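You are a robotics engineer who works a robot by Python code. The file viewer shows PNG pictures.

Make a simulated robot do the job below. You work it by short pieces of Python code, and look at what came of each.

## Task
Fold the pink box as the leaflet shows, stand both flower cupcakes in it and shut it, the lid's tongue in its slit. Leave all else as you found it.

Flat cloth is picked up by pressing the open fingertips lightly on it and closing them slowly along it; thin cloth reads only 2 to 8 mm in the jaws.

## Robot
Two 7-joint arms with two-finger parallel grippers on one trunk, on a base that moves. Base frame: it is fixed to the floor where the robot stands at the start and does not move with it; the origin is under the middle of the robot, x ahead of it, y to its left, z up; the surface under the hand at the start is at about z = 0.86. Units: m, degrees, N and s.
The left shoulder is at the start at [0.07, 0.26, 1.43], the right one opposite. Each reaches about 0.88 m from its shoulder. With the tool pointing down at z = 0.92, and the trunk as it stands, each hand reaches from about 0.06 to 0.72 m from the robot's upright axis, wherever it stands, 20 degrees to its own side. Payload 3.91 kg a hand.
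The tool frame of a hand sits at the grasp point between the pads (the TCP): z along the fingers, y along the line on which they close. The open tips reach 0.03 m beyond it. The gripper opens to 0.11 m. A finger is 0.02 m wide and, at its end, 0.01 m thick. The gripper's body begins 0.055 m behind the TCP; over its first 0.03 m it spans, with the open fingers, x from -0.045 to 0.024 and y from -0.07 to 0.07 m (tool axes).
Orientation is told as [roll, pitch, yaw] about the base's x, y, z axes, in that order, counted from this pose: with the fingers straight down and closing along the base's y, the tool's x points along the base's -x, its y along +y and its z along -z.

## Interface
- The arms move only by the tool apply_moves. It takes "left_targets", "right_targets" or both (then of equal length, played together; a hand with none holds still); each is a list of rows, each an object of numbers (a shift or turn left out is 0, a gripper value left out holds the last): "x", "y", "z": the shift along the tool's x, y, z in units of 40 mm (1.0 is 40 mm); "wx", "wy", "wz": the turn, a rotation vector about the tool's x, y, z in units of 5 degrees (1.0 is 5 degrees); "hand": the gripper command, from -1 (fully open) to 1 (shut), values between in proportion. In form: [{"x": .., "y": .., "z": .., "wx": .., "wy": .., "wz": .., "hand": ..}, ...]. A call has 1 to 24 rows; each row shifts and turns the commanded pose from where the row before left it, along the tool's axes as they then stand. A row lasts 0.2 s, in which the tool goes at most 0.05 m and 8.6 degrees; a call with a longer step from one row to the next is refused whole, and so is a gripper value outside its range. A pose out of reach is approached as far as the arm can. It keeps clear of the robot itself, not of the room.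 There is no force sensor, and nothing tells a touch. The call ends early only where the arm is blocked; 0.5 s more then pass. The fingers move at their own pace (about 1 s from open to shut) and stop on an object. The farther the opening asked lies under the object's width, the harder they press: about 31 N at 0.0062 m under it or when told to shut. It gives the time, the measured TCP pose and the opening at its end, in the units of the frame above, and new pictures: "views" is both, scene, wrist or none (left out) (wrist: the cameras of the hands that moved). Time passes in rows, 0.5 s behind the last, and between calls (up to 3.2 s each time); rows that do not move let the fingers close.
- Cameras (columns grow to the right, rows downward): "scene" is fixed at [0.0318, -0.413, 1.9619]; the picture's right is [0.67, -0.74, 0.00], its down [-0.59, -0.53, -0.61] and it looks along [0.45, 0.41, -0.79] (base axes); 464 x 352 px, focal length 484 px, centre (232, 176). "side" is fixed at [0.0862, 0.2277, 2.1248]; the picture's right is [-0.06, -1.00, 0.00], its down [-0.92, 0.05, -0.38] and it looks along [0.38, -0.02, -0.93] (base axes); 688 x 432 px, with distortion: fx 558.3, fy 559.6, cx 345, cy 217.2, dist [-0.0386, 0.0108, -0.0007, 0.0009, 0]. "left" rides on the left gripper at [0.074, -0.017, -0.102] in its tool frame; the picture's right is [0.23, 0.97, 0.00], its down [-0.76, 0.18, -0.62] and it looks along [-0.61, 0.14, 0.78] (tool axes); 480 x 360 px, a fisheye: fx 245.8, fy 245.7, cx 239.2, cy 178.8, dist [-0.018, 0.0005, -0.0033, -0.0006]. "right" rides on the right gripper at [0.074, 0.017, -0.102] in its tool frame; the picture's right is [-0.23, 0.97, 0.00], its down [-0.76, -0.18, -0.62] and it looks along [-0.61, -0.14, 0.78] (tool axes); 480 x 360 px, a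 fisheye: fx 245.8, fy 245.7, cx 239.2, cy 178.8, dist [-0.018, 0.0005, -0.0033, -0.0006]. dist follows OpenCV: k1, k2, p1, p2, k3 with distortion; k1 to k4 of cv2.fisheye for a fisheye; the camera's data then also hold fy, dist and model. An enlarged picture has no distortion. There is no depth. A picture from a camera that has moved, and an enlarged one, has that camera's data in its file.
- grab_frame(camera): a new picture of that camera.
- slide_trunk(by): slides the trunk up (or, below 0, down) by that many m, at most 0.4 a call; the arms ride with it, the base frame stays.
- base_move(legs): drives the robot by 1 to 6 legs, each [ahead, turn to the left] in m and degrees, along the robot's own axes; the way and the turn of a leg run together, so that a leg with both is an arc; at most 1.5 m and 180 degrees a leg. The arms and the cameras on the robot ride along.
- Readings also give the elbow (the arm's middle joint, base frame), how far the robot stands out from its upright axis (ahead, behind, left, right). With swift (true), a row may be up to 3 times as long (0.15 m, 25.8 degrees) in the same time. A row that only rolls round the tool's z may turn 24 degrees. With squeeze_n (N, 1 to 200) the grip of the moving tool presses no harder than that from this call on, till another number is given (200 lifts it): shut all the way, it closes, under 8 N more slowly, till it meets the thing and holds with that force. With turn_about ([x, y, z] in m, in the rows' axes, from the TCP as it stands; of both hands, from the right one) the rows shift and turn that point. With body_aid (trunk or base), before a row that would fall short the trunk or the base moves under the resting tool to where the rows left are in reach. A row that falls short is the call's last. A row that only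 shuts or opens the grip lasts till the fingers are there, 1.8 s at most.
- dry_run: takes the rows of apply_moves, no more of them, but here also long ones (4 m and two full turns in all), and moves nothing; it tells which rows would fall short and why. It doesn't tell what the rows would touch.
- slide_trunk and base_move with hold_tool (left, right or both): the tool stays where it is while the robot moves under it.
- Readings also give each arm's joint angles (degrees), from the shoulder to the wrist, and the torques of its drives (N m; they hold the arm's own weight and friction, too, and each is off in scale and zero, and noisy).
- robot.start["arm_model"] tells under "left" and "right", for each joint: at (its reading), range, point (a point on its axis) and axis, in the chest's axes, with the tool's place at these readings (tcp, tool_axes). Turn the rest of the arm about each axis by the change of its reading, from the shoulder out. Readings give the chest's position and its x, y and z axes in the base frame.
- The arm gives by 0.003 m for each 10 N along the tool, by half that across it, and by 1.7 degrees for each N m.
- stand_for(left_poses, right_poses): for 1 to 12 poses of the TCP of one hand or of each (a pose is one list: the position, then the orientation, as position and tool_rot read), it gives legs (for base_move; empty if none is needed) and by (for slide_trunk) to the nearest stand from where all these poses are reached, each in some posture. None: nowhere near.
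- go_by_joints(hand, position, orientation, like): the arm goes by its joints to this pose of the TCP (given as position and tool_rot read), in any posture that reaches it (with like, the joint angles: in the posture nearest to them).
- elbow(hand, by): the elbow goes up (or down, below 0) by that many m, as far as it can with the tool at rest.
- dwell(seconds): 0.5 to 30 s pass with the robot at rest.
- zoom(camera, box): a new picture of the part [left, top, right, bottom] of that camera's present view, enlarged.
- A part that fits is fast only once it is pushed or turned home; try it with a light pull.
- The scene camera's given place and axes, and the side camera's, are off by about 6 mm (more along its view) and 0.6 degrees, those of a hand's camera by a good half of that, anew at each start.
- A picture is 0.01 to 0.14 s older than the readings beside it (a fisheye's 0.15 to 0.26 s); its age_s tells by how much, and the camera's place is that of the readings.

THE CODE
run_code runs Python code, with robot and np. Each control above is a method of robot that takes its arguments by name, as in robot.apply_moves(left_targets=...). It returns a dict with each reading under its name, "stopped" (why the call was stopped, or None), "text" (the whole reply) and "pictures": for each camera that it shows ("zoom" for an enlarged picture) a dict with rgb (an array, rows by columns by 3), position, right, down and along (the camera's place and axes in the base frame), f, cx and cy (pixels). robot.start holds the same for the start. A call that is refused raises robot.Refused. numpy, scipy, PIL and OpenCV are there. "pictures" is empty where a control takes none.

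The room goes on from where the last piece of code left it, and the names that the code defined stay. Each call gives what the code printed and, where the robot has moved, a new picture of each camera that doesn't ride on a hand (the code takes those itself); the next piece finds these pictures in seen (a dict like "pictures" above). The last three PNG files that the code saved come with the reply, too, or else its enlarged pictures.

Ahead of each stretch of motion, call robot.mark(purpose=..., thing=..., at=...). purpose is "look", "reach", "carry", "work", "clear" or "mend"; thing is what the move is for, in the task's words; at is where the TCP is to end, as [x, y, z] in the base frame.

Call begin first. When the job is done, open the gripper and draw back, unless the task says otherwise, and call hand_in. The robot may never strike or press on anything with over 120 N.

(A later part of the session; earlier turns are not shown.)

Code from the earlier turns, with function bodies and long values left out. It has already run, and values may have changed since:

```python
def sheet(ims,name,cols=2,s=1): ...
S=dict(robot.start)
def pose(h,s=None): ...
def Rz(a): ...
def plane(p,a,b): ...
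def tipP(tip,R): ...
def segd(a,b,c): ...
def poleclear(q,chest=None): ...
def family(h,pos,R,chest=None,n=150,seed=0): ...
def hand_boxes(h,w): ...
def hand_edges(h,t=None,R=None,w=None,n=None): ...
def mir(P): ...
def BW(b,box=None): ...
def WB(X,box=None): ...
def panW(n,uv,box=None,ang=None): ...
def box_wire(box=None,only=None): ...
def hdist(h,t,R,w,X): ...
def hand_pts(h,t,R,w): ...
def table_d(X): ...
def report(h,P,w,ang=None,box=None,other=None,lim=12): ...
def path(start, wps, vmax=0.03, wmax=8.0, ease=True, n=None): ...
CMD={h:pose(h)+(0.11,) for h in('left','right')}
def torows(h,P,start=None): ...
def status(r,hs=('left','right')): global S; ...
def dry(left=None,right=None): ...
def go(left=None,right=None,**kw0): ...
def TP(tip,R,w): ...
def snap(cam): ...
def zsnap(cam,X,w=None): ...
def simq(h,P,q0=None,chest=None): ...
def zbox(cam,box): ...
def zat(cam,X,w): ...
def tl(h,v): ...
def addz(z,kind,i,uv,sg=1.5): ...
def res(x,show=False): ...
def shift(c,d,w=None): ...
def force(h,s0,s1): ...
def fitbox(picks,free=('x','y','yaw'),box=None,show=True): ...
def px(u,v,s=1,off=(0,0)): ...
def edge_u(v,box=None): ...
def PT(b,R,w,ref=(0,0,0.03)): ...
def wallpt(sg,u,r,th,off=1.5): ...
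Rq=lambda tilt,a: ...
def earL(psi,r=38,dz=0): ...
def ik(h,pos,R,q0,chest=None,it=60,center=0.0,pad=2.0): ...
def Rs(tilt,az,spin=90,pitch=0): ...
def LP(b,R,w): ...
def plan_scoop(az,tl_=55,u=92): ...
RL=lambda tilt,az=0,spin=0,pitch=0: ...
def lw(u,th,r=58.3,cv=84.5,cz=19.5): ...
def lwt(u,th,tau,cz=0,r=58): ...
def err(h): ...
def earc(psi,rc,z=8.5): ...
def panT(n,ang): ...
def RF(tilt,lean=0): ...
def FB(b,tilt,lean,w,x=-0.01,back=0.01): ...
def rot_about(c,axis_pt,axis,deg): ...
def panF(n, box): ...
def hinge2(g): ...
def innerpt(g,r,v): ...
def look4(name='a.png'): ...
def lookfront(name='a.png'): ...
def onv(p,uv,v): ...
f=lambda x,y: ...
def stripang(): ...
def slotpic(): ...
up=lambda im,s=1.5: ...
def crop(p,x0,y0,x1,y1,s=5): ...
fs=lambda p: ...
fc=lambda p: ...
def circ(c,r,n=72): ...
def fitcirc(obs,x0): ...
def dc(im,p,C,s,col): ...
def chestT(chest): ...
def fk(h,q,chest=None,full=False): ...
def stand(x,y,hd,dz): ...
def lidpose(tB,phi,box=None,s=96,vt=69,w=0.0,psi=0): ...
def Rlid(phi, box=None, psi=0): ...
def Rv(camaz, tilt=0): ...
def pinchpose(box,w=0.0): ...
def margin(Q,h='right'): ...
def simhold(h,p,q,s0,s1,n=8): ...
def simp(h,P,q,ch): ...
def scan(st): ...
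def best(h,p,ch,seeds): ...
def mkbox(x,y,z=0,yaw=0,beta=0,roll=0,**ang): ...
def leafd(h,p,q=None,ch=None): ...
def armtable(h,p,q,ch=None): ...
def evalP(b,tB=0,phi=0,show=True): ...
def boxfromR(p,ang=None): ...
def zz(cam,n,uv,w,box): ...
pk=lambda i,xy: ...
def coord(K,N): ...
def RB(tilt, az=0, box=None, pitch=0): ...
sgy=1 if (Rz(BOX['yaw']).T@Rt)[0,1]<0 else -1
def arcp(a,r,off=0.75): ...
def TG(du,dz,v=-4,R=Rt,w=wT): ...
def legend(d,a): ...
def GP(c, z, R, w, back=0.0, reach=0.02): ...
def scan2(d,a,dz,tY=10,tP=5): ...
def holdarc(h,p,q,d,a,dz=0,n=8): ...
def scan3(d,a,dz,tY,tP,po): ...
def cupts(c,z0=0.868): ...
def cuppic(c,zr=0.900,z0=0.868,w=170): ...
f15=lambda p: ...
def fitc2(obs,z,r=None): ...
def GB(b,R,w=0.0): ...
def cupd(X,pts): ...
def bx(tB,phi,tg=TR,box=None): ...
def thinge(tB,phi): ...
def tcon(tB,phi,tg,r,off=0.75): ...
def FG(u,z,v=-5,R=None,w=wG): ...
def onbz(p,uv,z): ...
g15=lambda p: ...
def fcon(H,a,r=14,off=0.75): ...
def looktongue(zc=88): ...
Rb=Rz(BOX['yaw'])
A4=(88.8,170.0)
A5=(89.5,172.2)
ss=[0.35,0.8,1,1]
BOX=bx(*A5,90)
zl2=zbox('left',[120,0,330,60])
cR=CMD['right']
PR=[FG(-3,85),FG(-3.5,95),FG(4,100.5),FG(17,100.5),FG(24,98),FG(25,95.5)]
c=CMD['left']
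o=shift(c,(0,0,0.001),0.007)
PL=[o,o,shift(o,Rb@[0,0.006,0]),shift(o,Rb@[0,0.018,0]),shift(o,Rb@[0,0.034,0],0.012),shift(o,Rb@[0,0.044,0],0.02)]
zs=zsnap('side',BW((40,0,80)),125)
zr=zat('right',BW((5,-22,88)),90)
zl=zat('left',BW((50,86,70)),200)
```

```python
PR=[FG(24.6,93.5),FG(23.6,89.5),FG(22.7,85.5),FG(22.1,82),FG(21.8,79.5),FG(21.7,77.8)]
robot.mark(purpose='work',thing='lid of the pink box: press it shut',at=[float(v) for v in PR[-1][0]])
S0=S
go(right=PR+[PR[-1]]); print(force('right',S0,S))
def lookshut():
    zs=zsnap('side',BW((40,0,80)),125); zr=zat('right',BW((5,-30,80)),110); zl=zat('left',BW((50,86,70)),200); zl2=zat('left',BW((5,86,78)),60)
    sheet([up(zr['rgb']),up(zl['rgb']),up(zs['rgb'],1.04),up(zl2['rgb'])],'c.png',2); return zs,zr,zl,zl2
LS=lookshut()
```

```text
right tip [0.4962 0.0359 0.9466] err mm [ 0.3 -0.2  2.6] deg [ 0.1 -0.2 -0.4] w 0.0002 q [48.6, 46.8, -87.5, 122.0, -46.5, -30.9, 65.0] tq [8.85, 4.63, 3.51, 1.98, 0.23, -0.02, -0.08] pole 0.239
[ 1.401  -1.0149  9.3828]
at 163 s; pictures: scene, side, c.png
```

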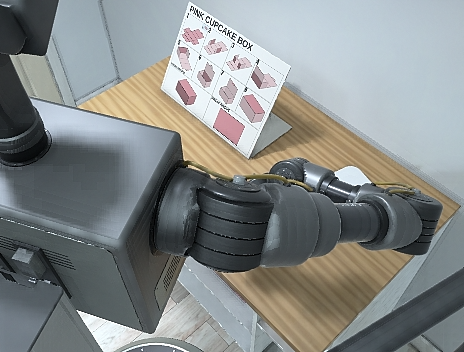

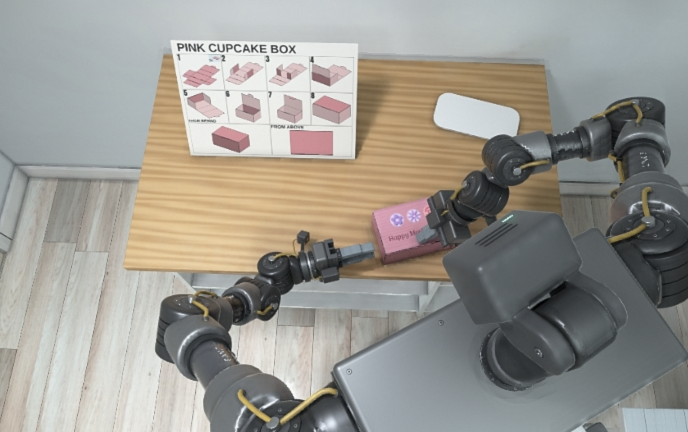

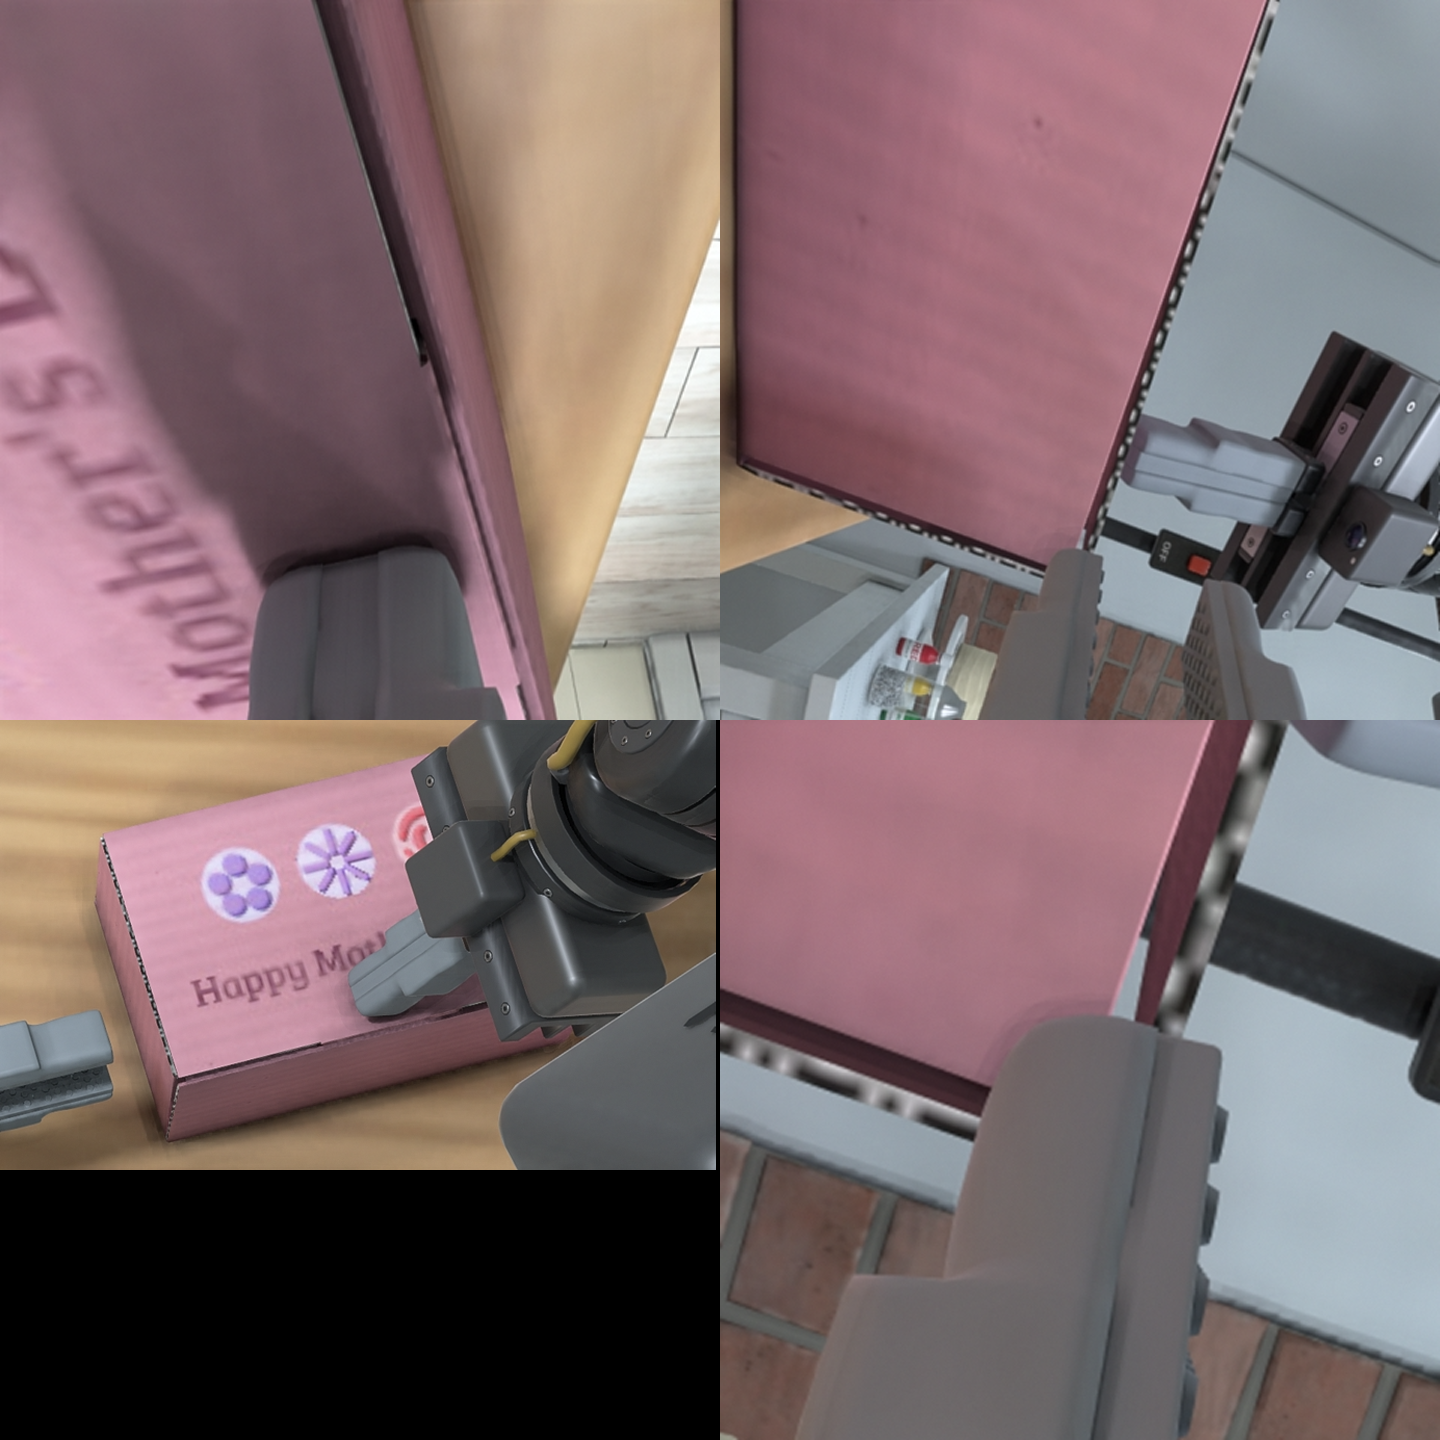

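```python
PR=[FG(21.7,76),FG(21.7,74.3),FG(21.7,74.3)]
go(right=PR); print(force('right',S0,S))
LS2=lookshut()
sheet([up(LS[3]['rgb']),up(LS2[3]['rgb'])],'d.png',2)
```

```text
right tip [0.4954 0.037  0.9469] err mm [-0.6  0.7  6.3] deg [ 0.5 -0.3 -0.5] w 0.0002 q [48.4, 46.9, -87.4, 121.8, -46.0, -30.8, 64.4] tq [7.66, 4.82, 2.71, 0.01, -0.64, -0.47, -0.02] pole 0.238
[-0.0084 -2.2571 16.2341]
at 164 s; pictures: scene, side, c.png, d.png
```

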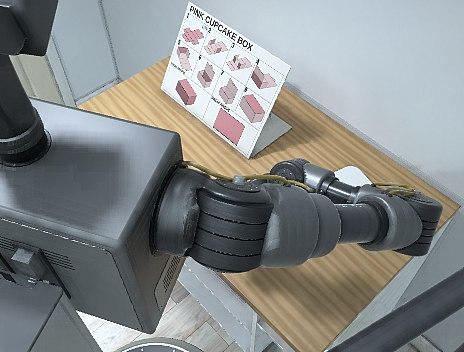

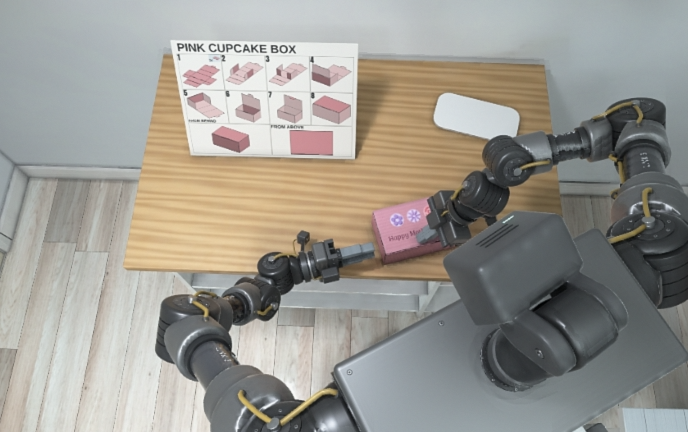

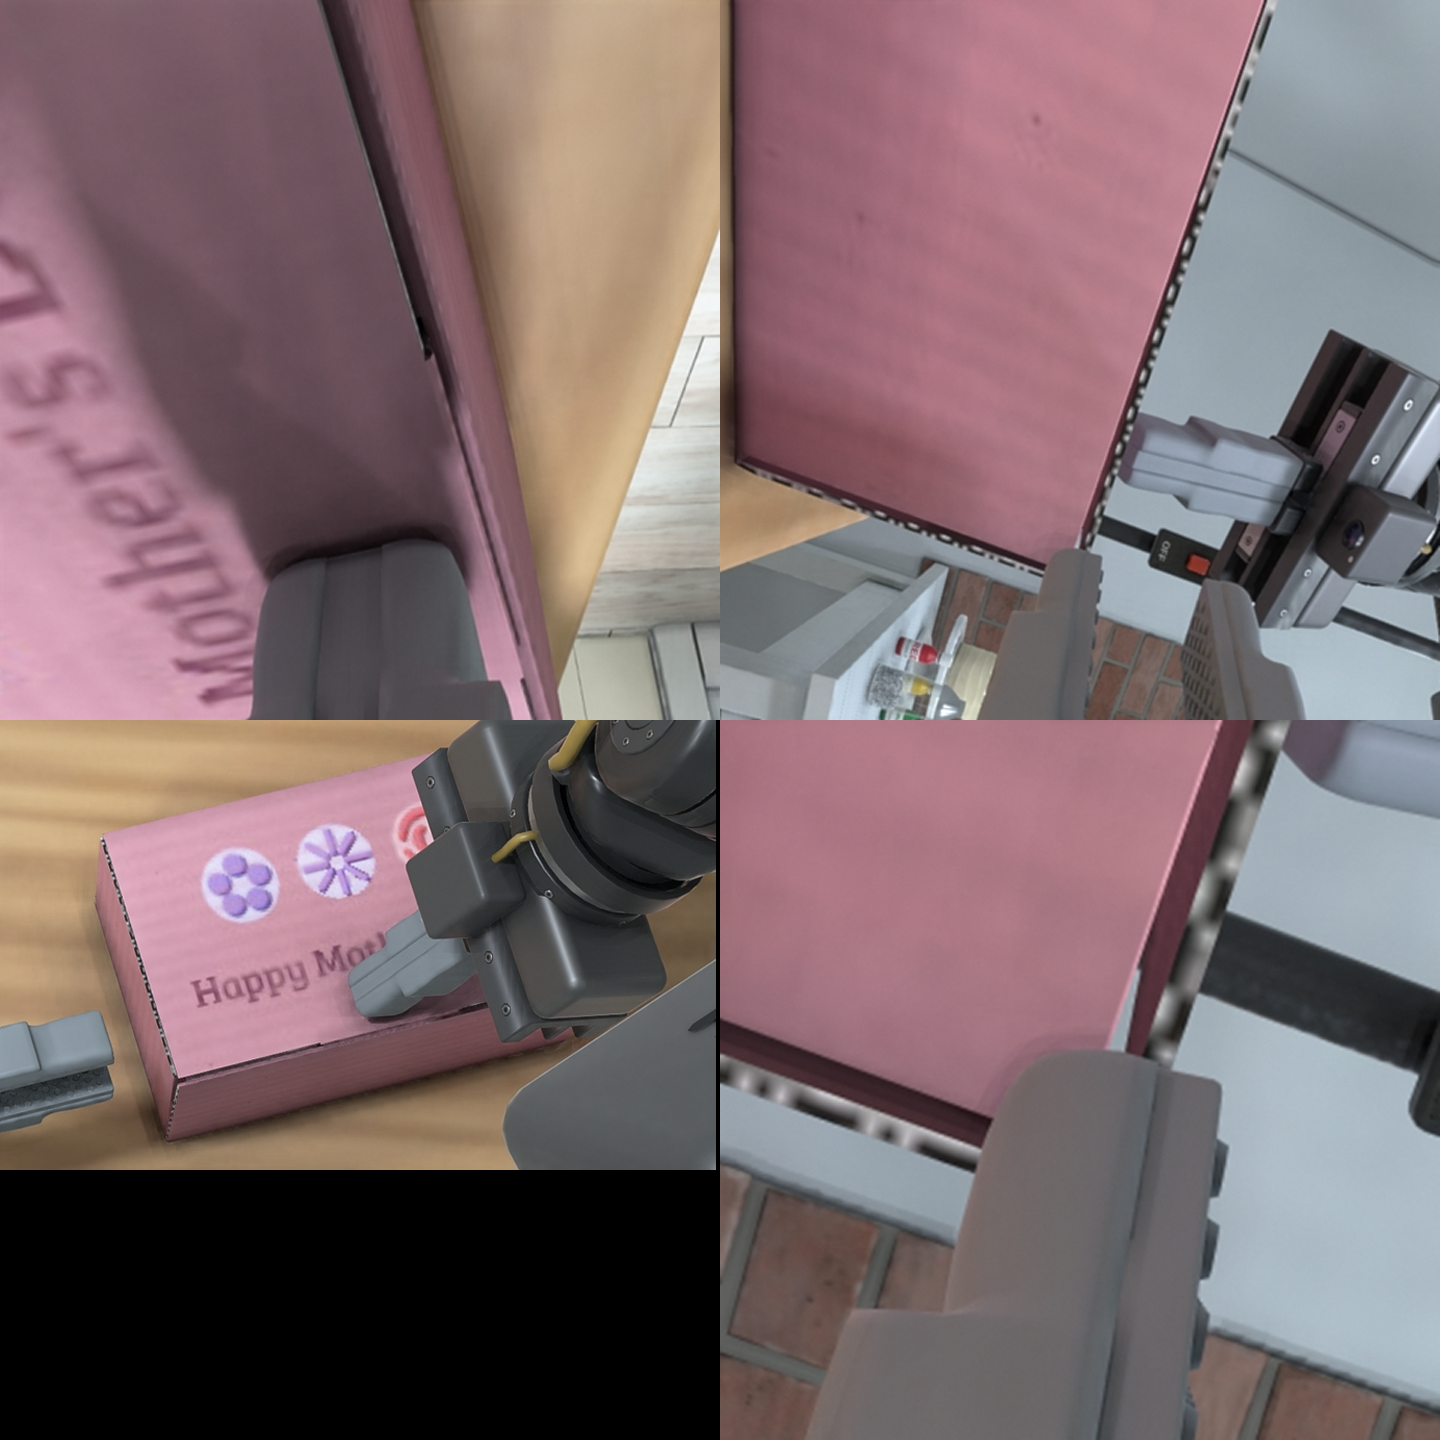

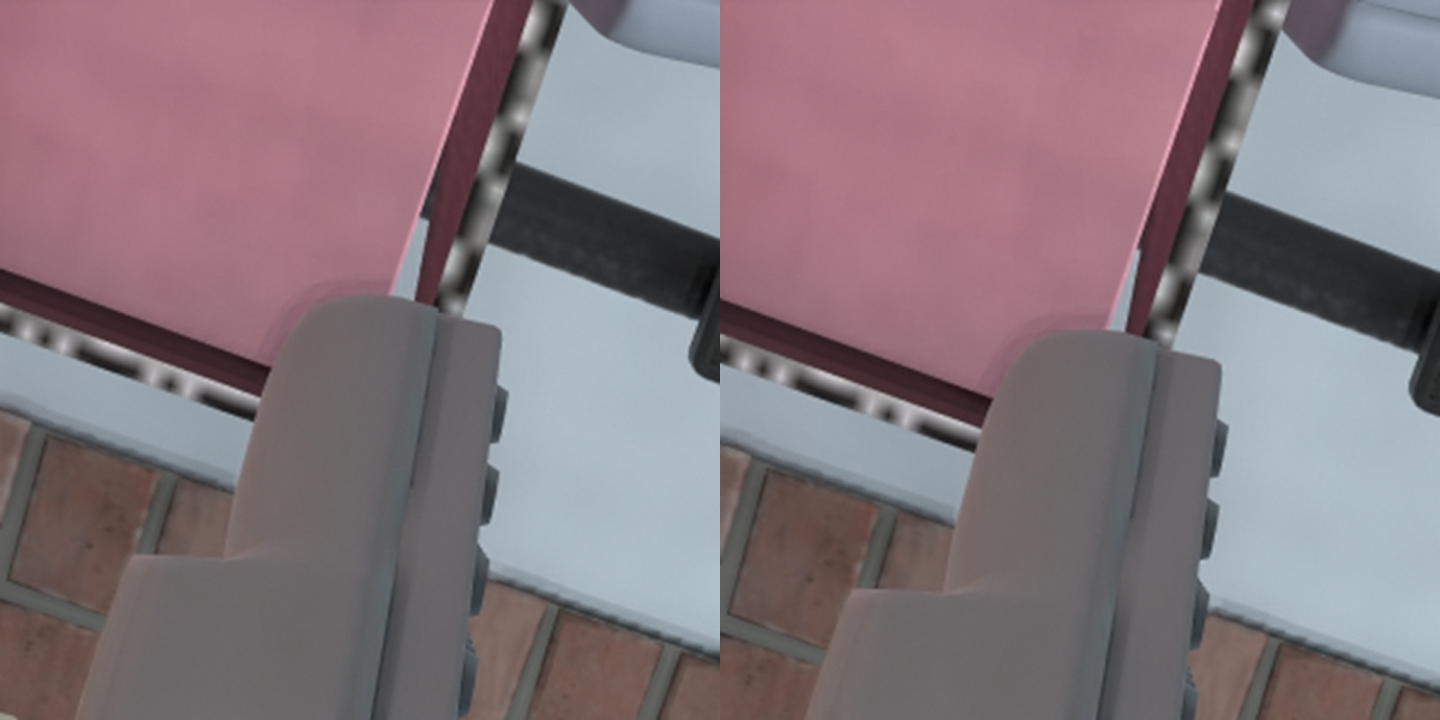

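```python
PR=[FG(21.7,79),FG(21.7,85),FG(22,97,-8),FG(23,110,-14,w=0.006)]
robot.mark(purpose='clear',thing='lid of the pink box',at=[float(v) for v in PR[-1][0]])
go(right=PR+[PR[-1]])
LS3=lookshut()
```

```text
right tip [0.4972 0.025  0.9755] err mm [ 1.2 -1.9 -0.7] deg [ 0.1 -0.1 -0.4] w 0.0059 q [51.7, 49.0, -86.5, 127.0, -50.6, -30.0, 70.3] tq [12.03, 5.16, 5.67, 4.39, 0.73, 0.31, 0.02] pole 0.237
at 165 s; pictures: scene, side, c.png
```

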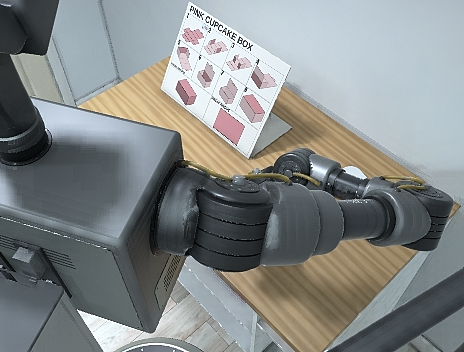

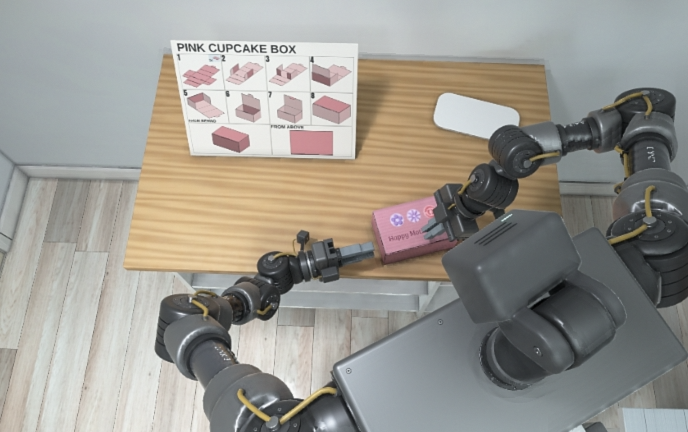

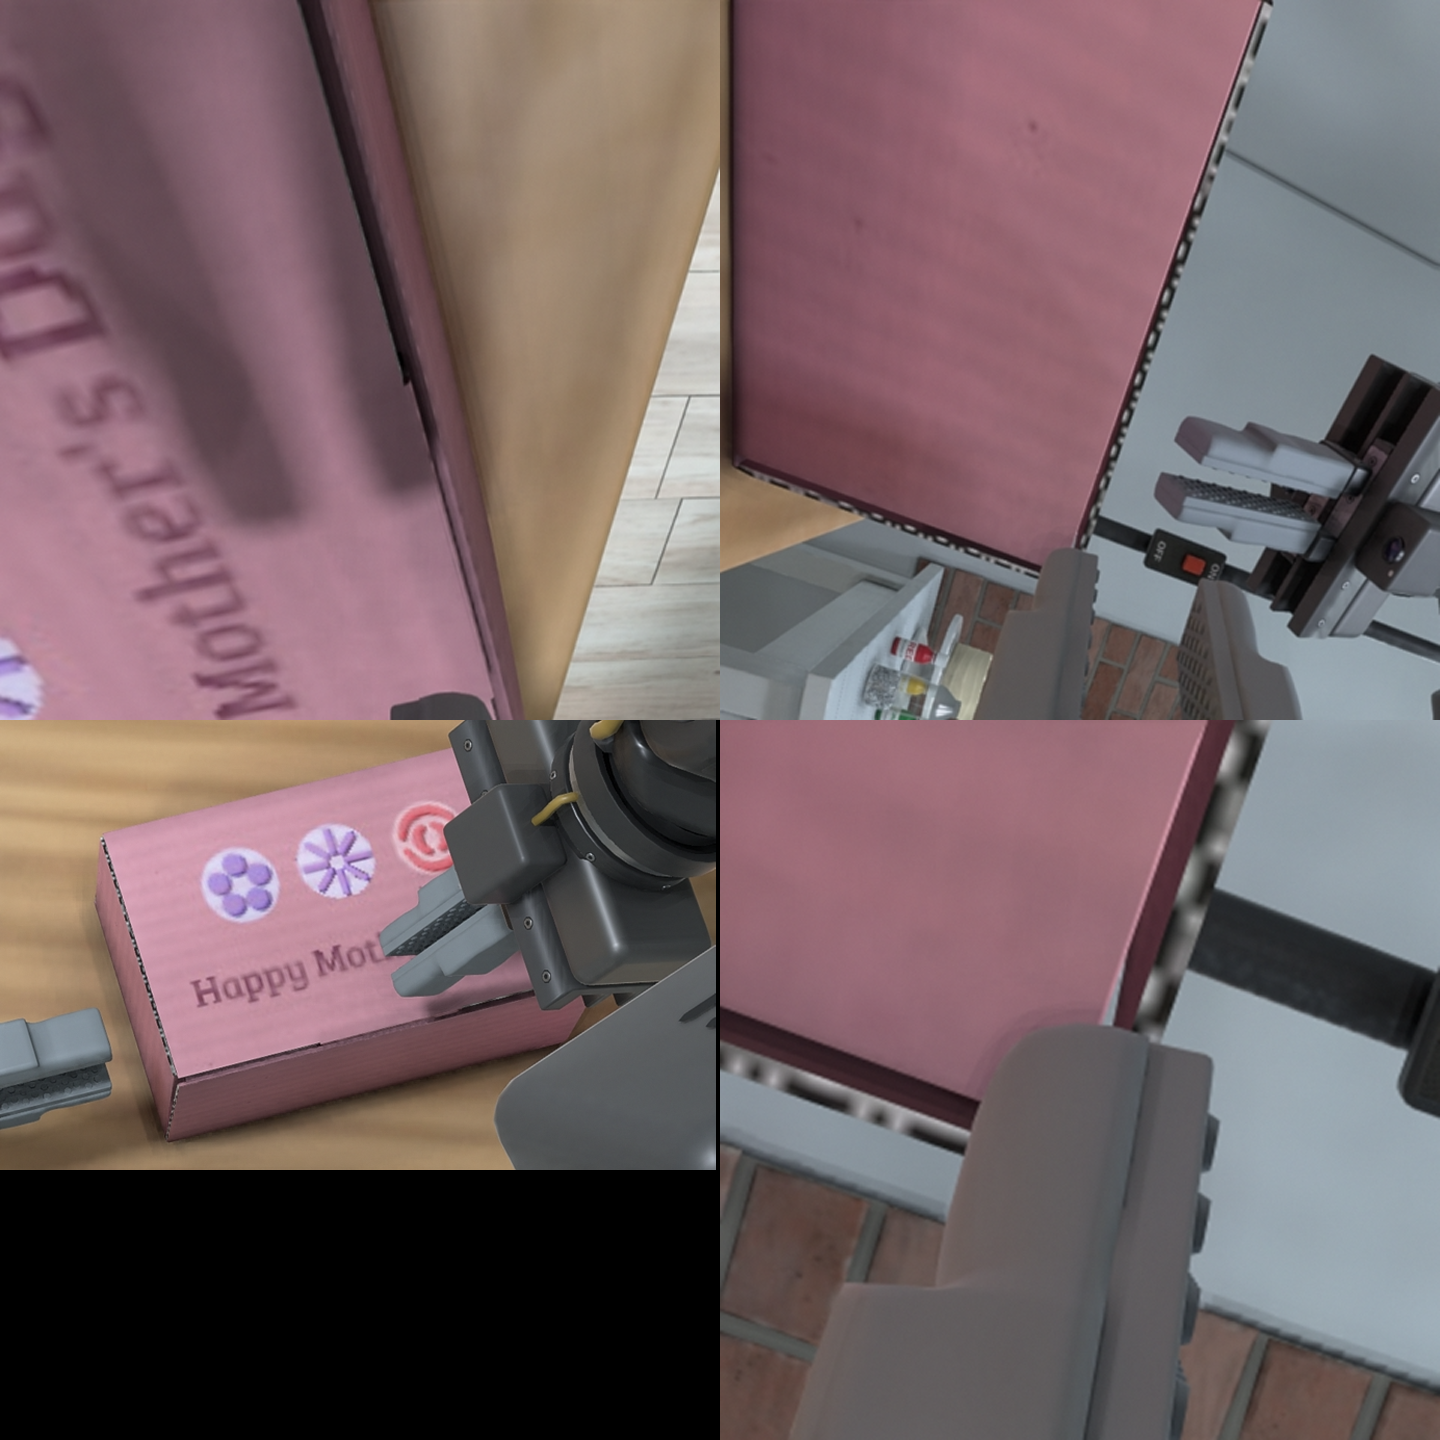

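```python
r=robot.dwell(seconds=10.0); status(r,())
zl2=zat('left',BW((5,86,78)),60)
sheet([up(LS3[3]['rgb']),up(zl2['rgb'])],'d.png',2)
# plan the way back
cL,cR=CMD['left'],CMD['right']
eL=(cL[0]+Rb@[0.0,0.07,0.09],cL[1],0.11)
eR=(cR[0]+Rb@[0.03,-0.09,0.08],cR[1],0.11)
PL=path(cL,[shift(cL,Rb@[0,0.025,0.02],0.04),eL],vmax=0.03); PR=path(cR,[eR],n=len(PL))
QL,e=simp('left',PL,np.array(S['left_joint angles']),None); QR,e2=simp('right',PR,np.array(S['right_joint angles']),None)
print(e,e2,np.round(QL[-1]),np.round(QR[-1]),min(poleclear(q) for q in QR),min(leafd('left',p,q) for p,q in zip(PL,QL)))
b=bx(90,180,90)
for l,r_ in zip(PL,PR): print(report('left',l[:2],l[2],None,b,lim=30),'|',report('right',r_[:2],r_[2],None,b,lim=30))
print(dry(left=PL,right=PR))
```

```text
4.000204829338695e-06 5.499425658291772e-06 [  64.   31. -131.   87.   35.   45.  -21.] [ 61.  66. -82. 134. -56. -14.  71.] 0.18181714308192512 226.77771826717856
 | 
 | 
 | 
 | 
 | 
every row is in reach
at 175 s; pictures: scene, side, d.png
```

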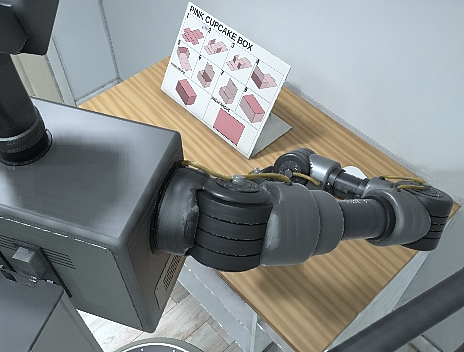

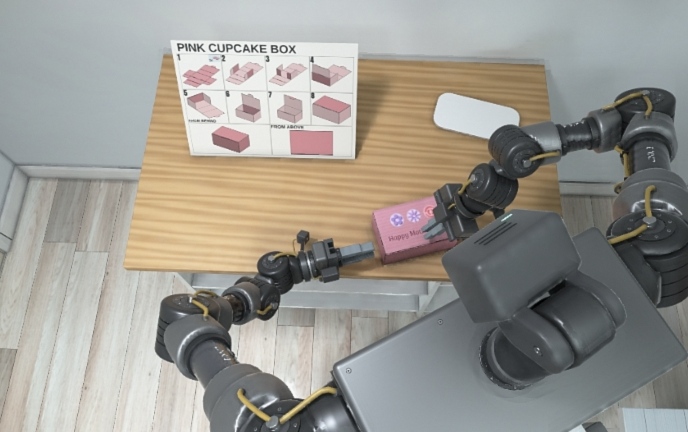

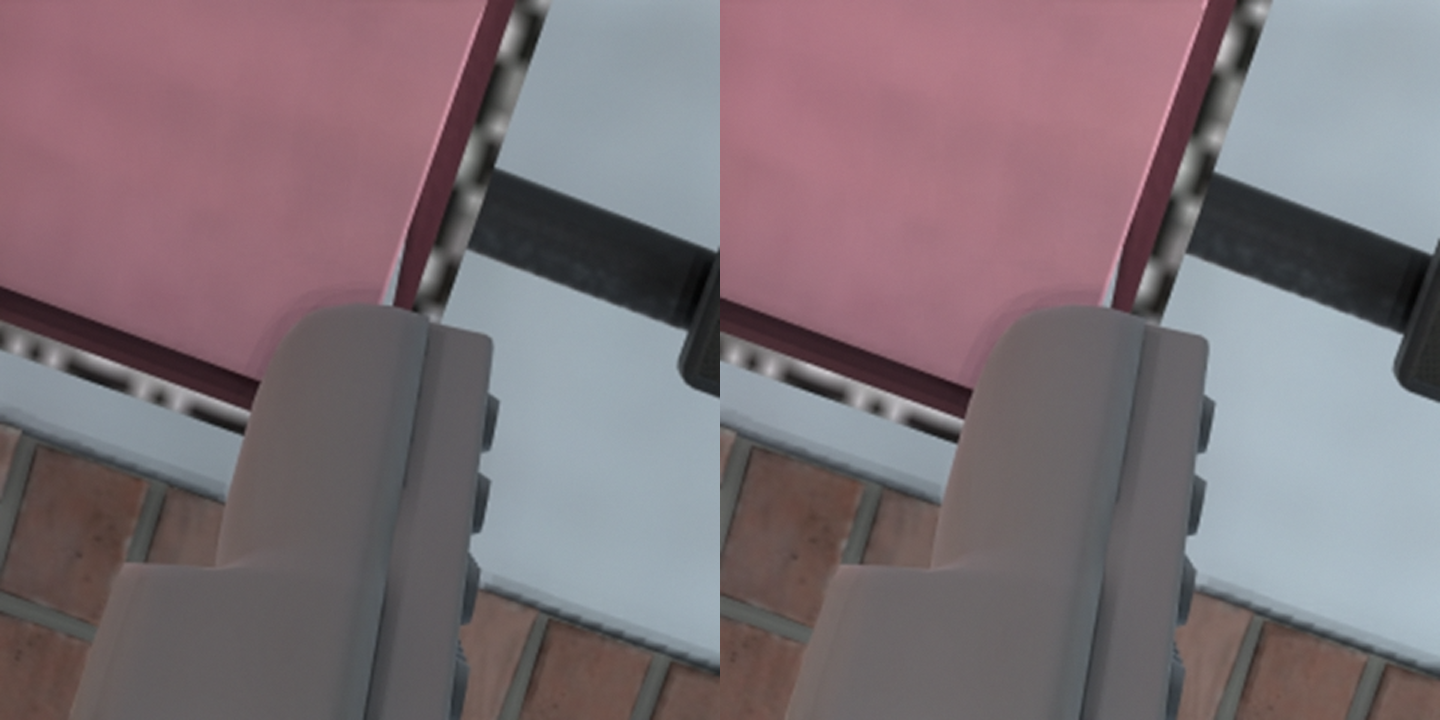

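```python
robot.mark(purpose='clear',thing='pink box',at=[float(v) for v in eR[0]])
go(left=PL+[PL[-1]],right=PR+[PR[-1]])
zs=zsnap('side',BW((45,0,60)),140); pr=snap('right'); pl=snap('left'); zp=zsnap('side',np.array([0.853,-0.16,0.87]),110)
sheet([zs['rgb'],zp['rgb'],up(pr['rgb'],1.4),up(pl['rgb'],1.4)],'c.png',2)
```

```text
left tip [0.4633 0.2117 1.0458] err mm [ 0.6 -0.4  1.4] deg [0.  0.4 0.1] w 0.1102 q [62.0, 32.6, -125.8, 87.5, 28.8, 45.9, -23.2] tq [16.0, 2.47, 6.02, 2.55, 1.42, 0.73, -0.07] 
right tip [ 0.5413 -0.0556  1.0546] err mm [-1.3  0.  -1.7] deg [ 0.2 -0.2 -0.2] w 0.1099 q [61.8, 66.2, -83.0, 134.2, -55.3, -14.0, 70.5] tq [10.72, 4.63, 5.86, 2.73, 0.77, 0.18, 0.08] pole 0.182
at 176 s; pictures: scene, side, c.png
```

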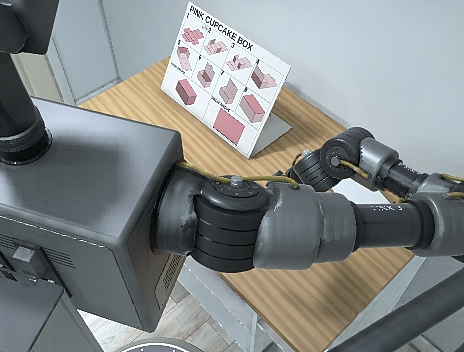

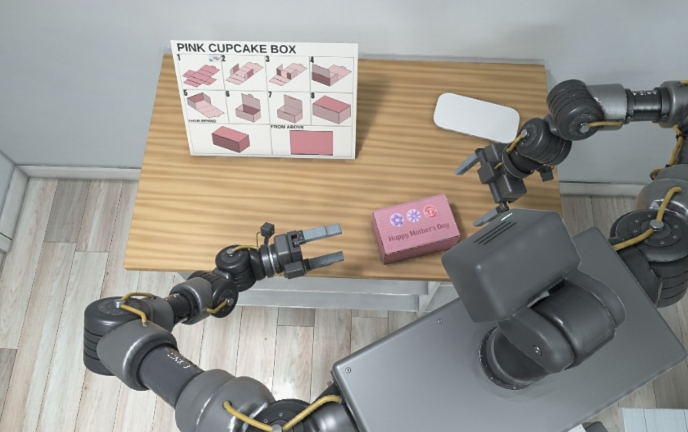

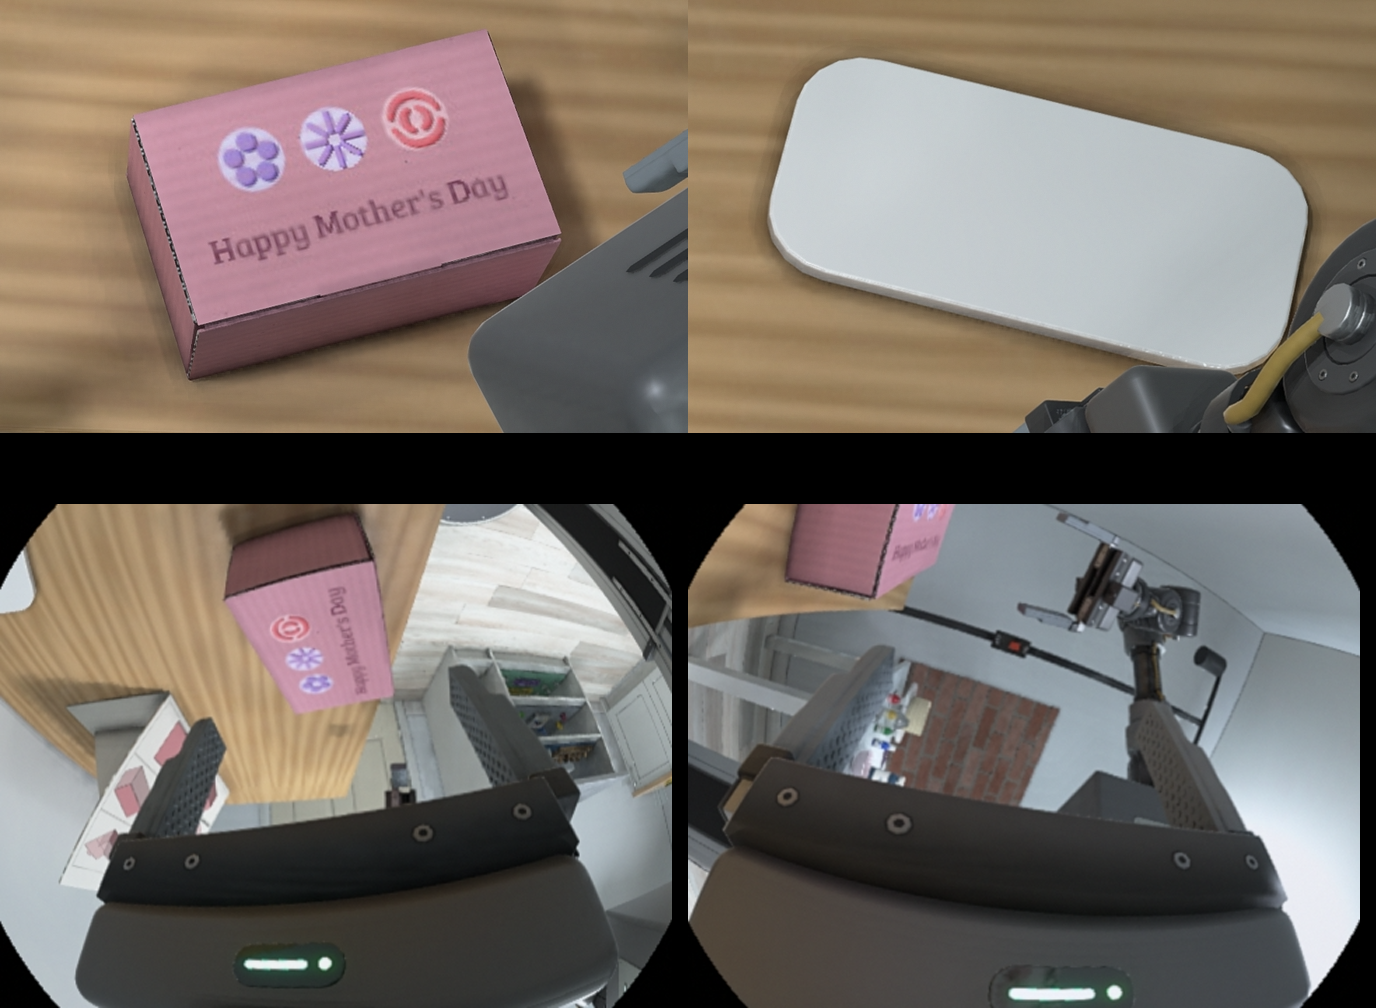

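Request:
hand_in()

```text
Handed in.
```

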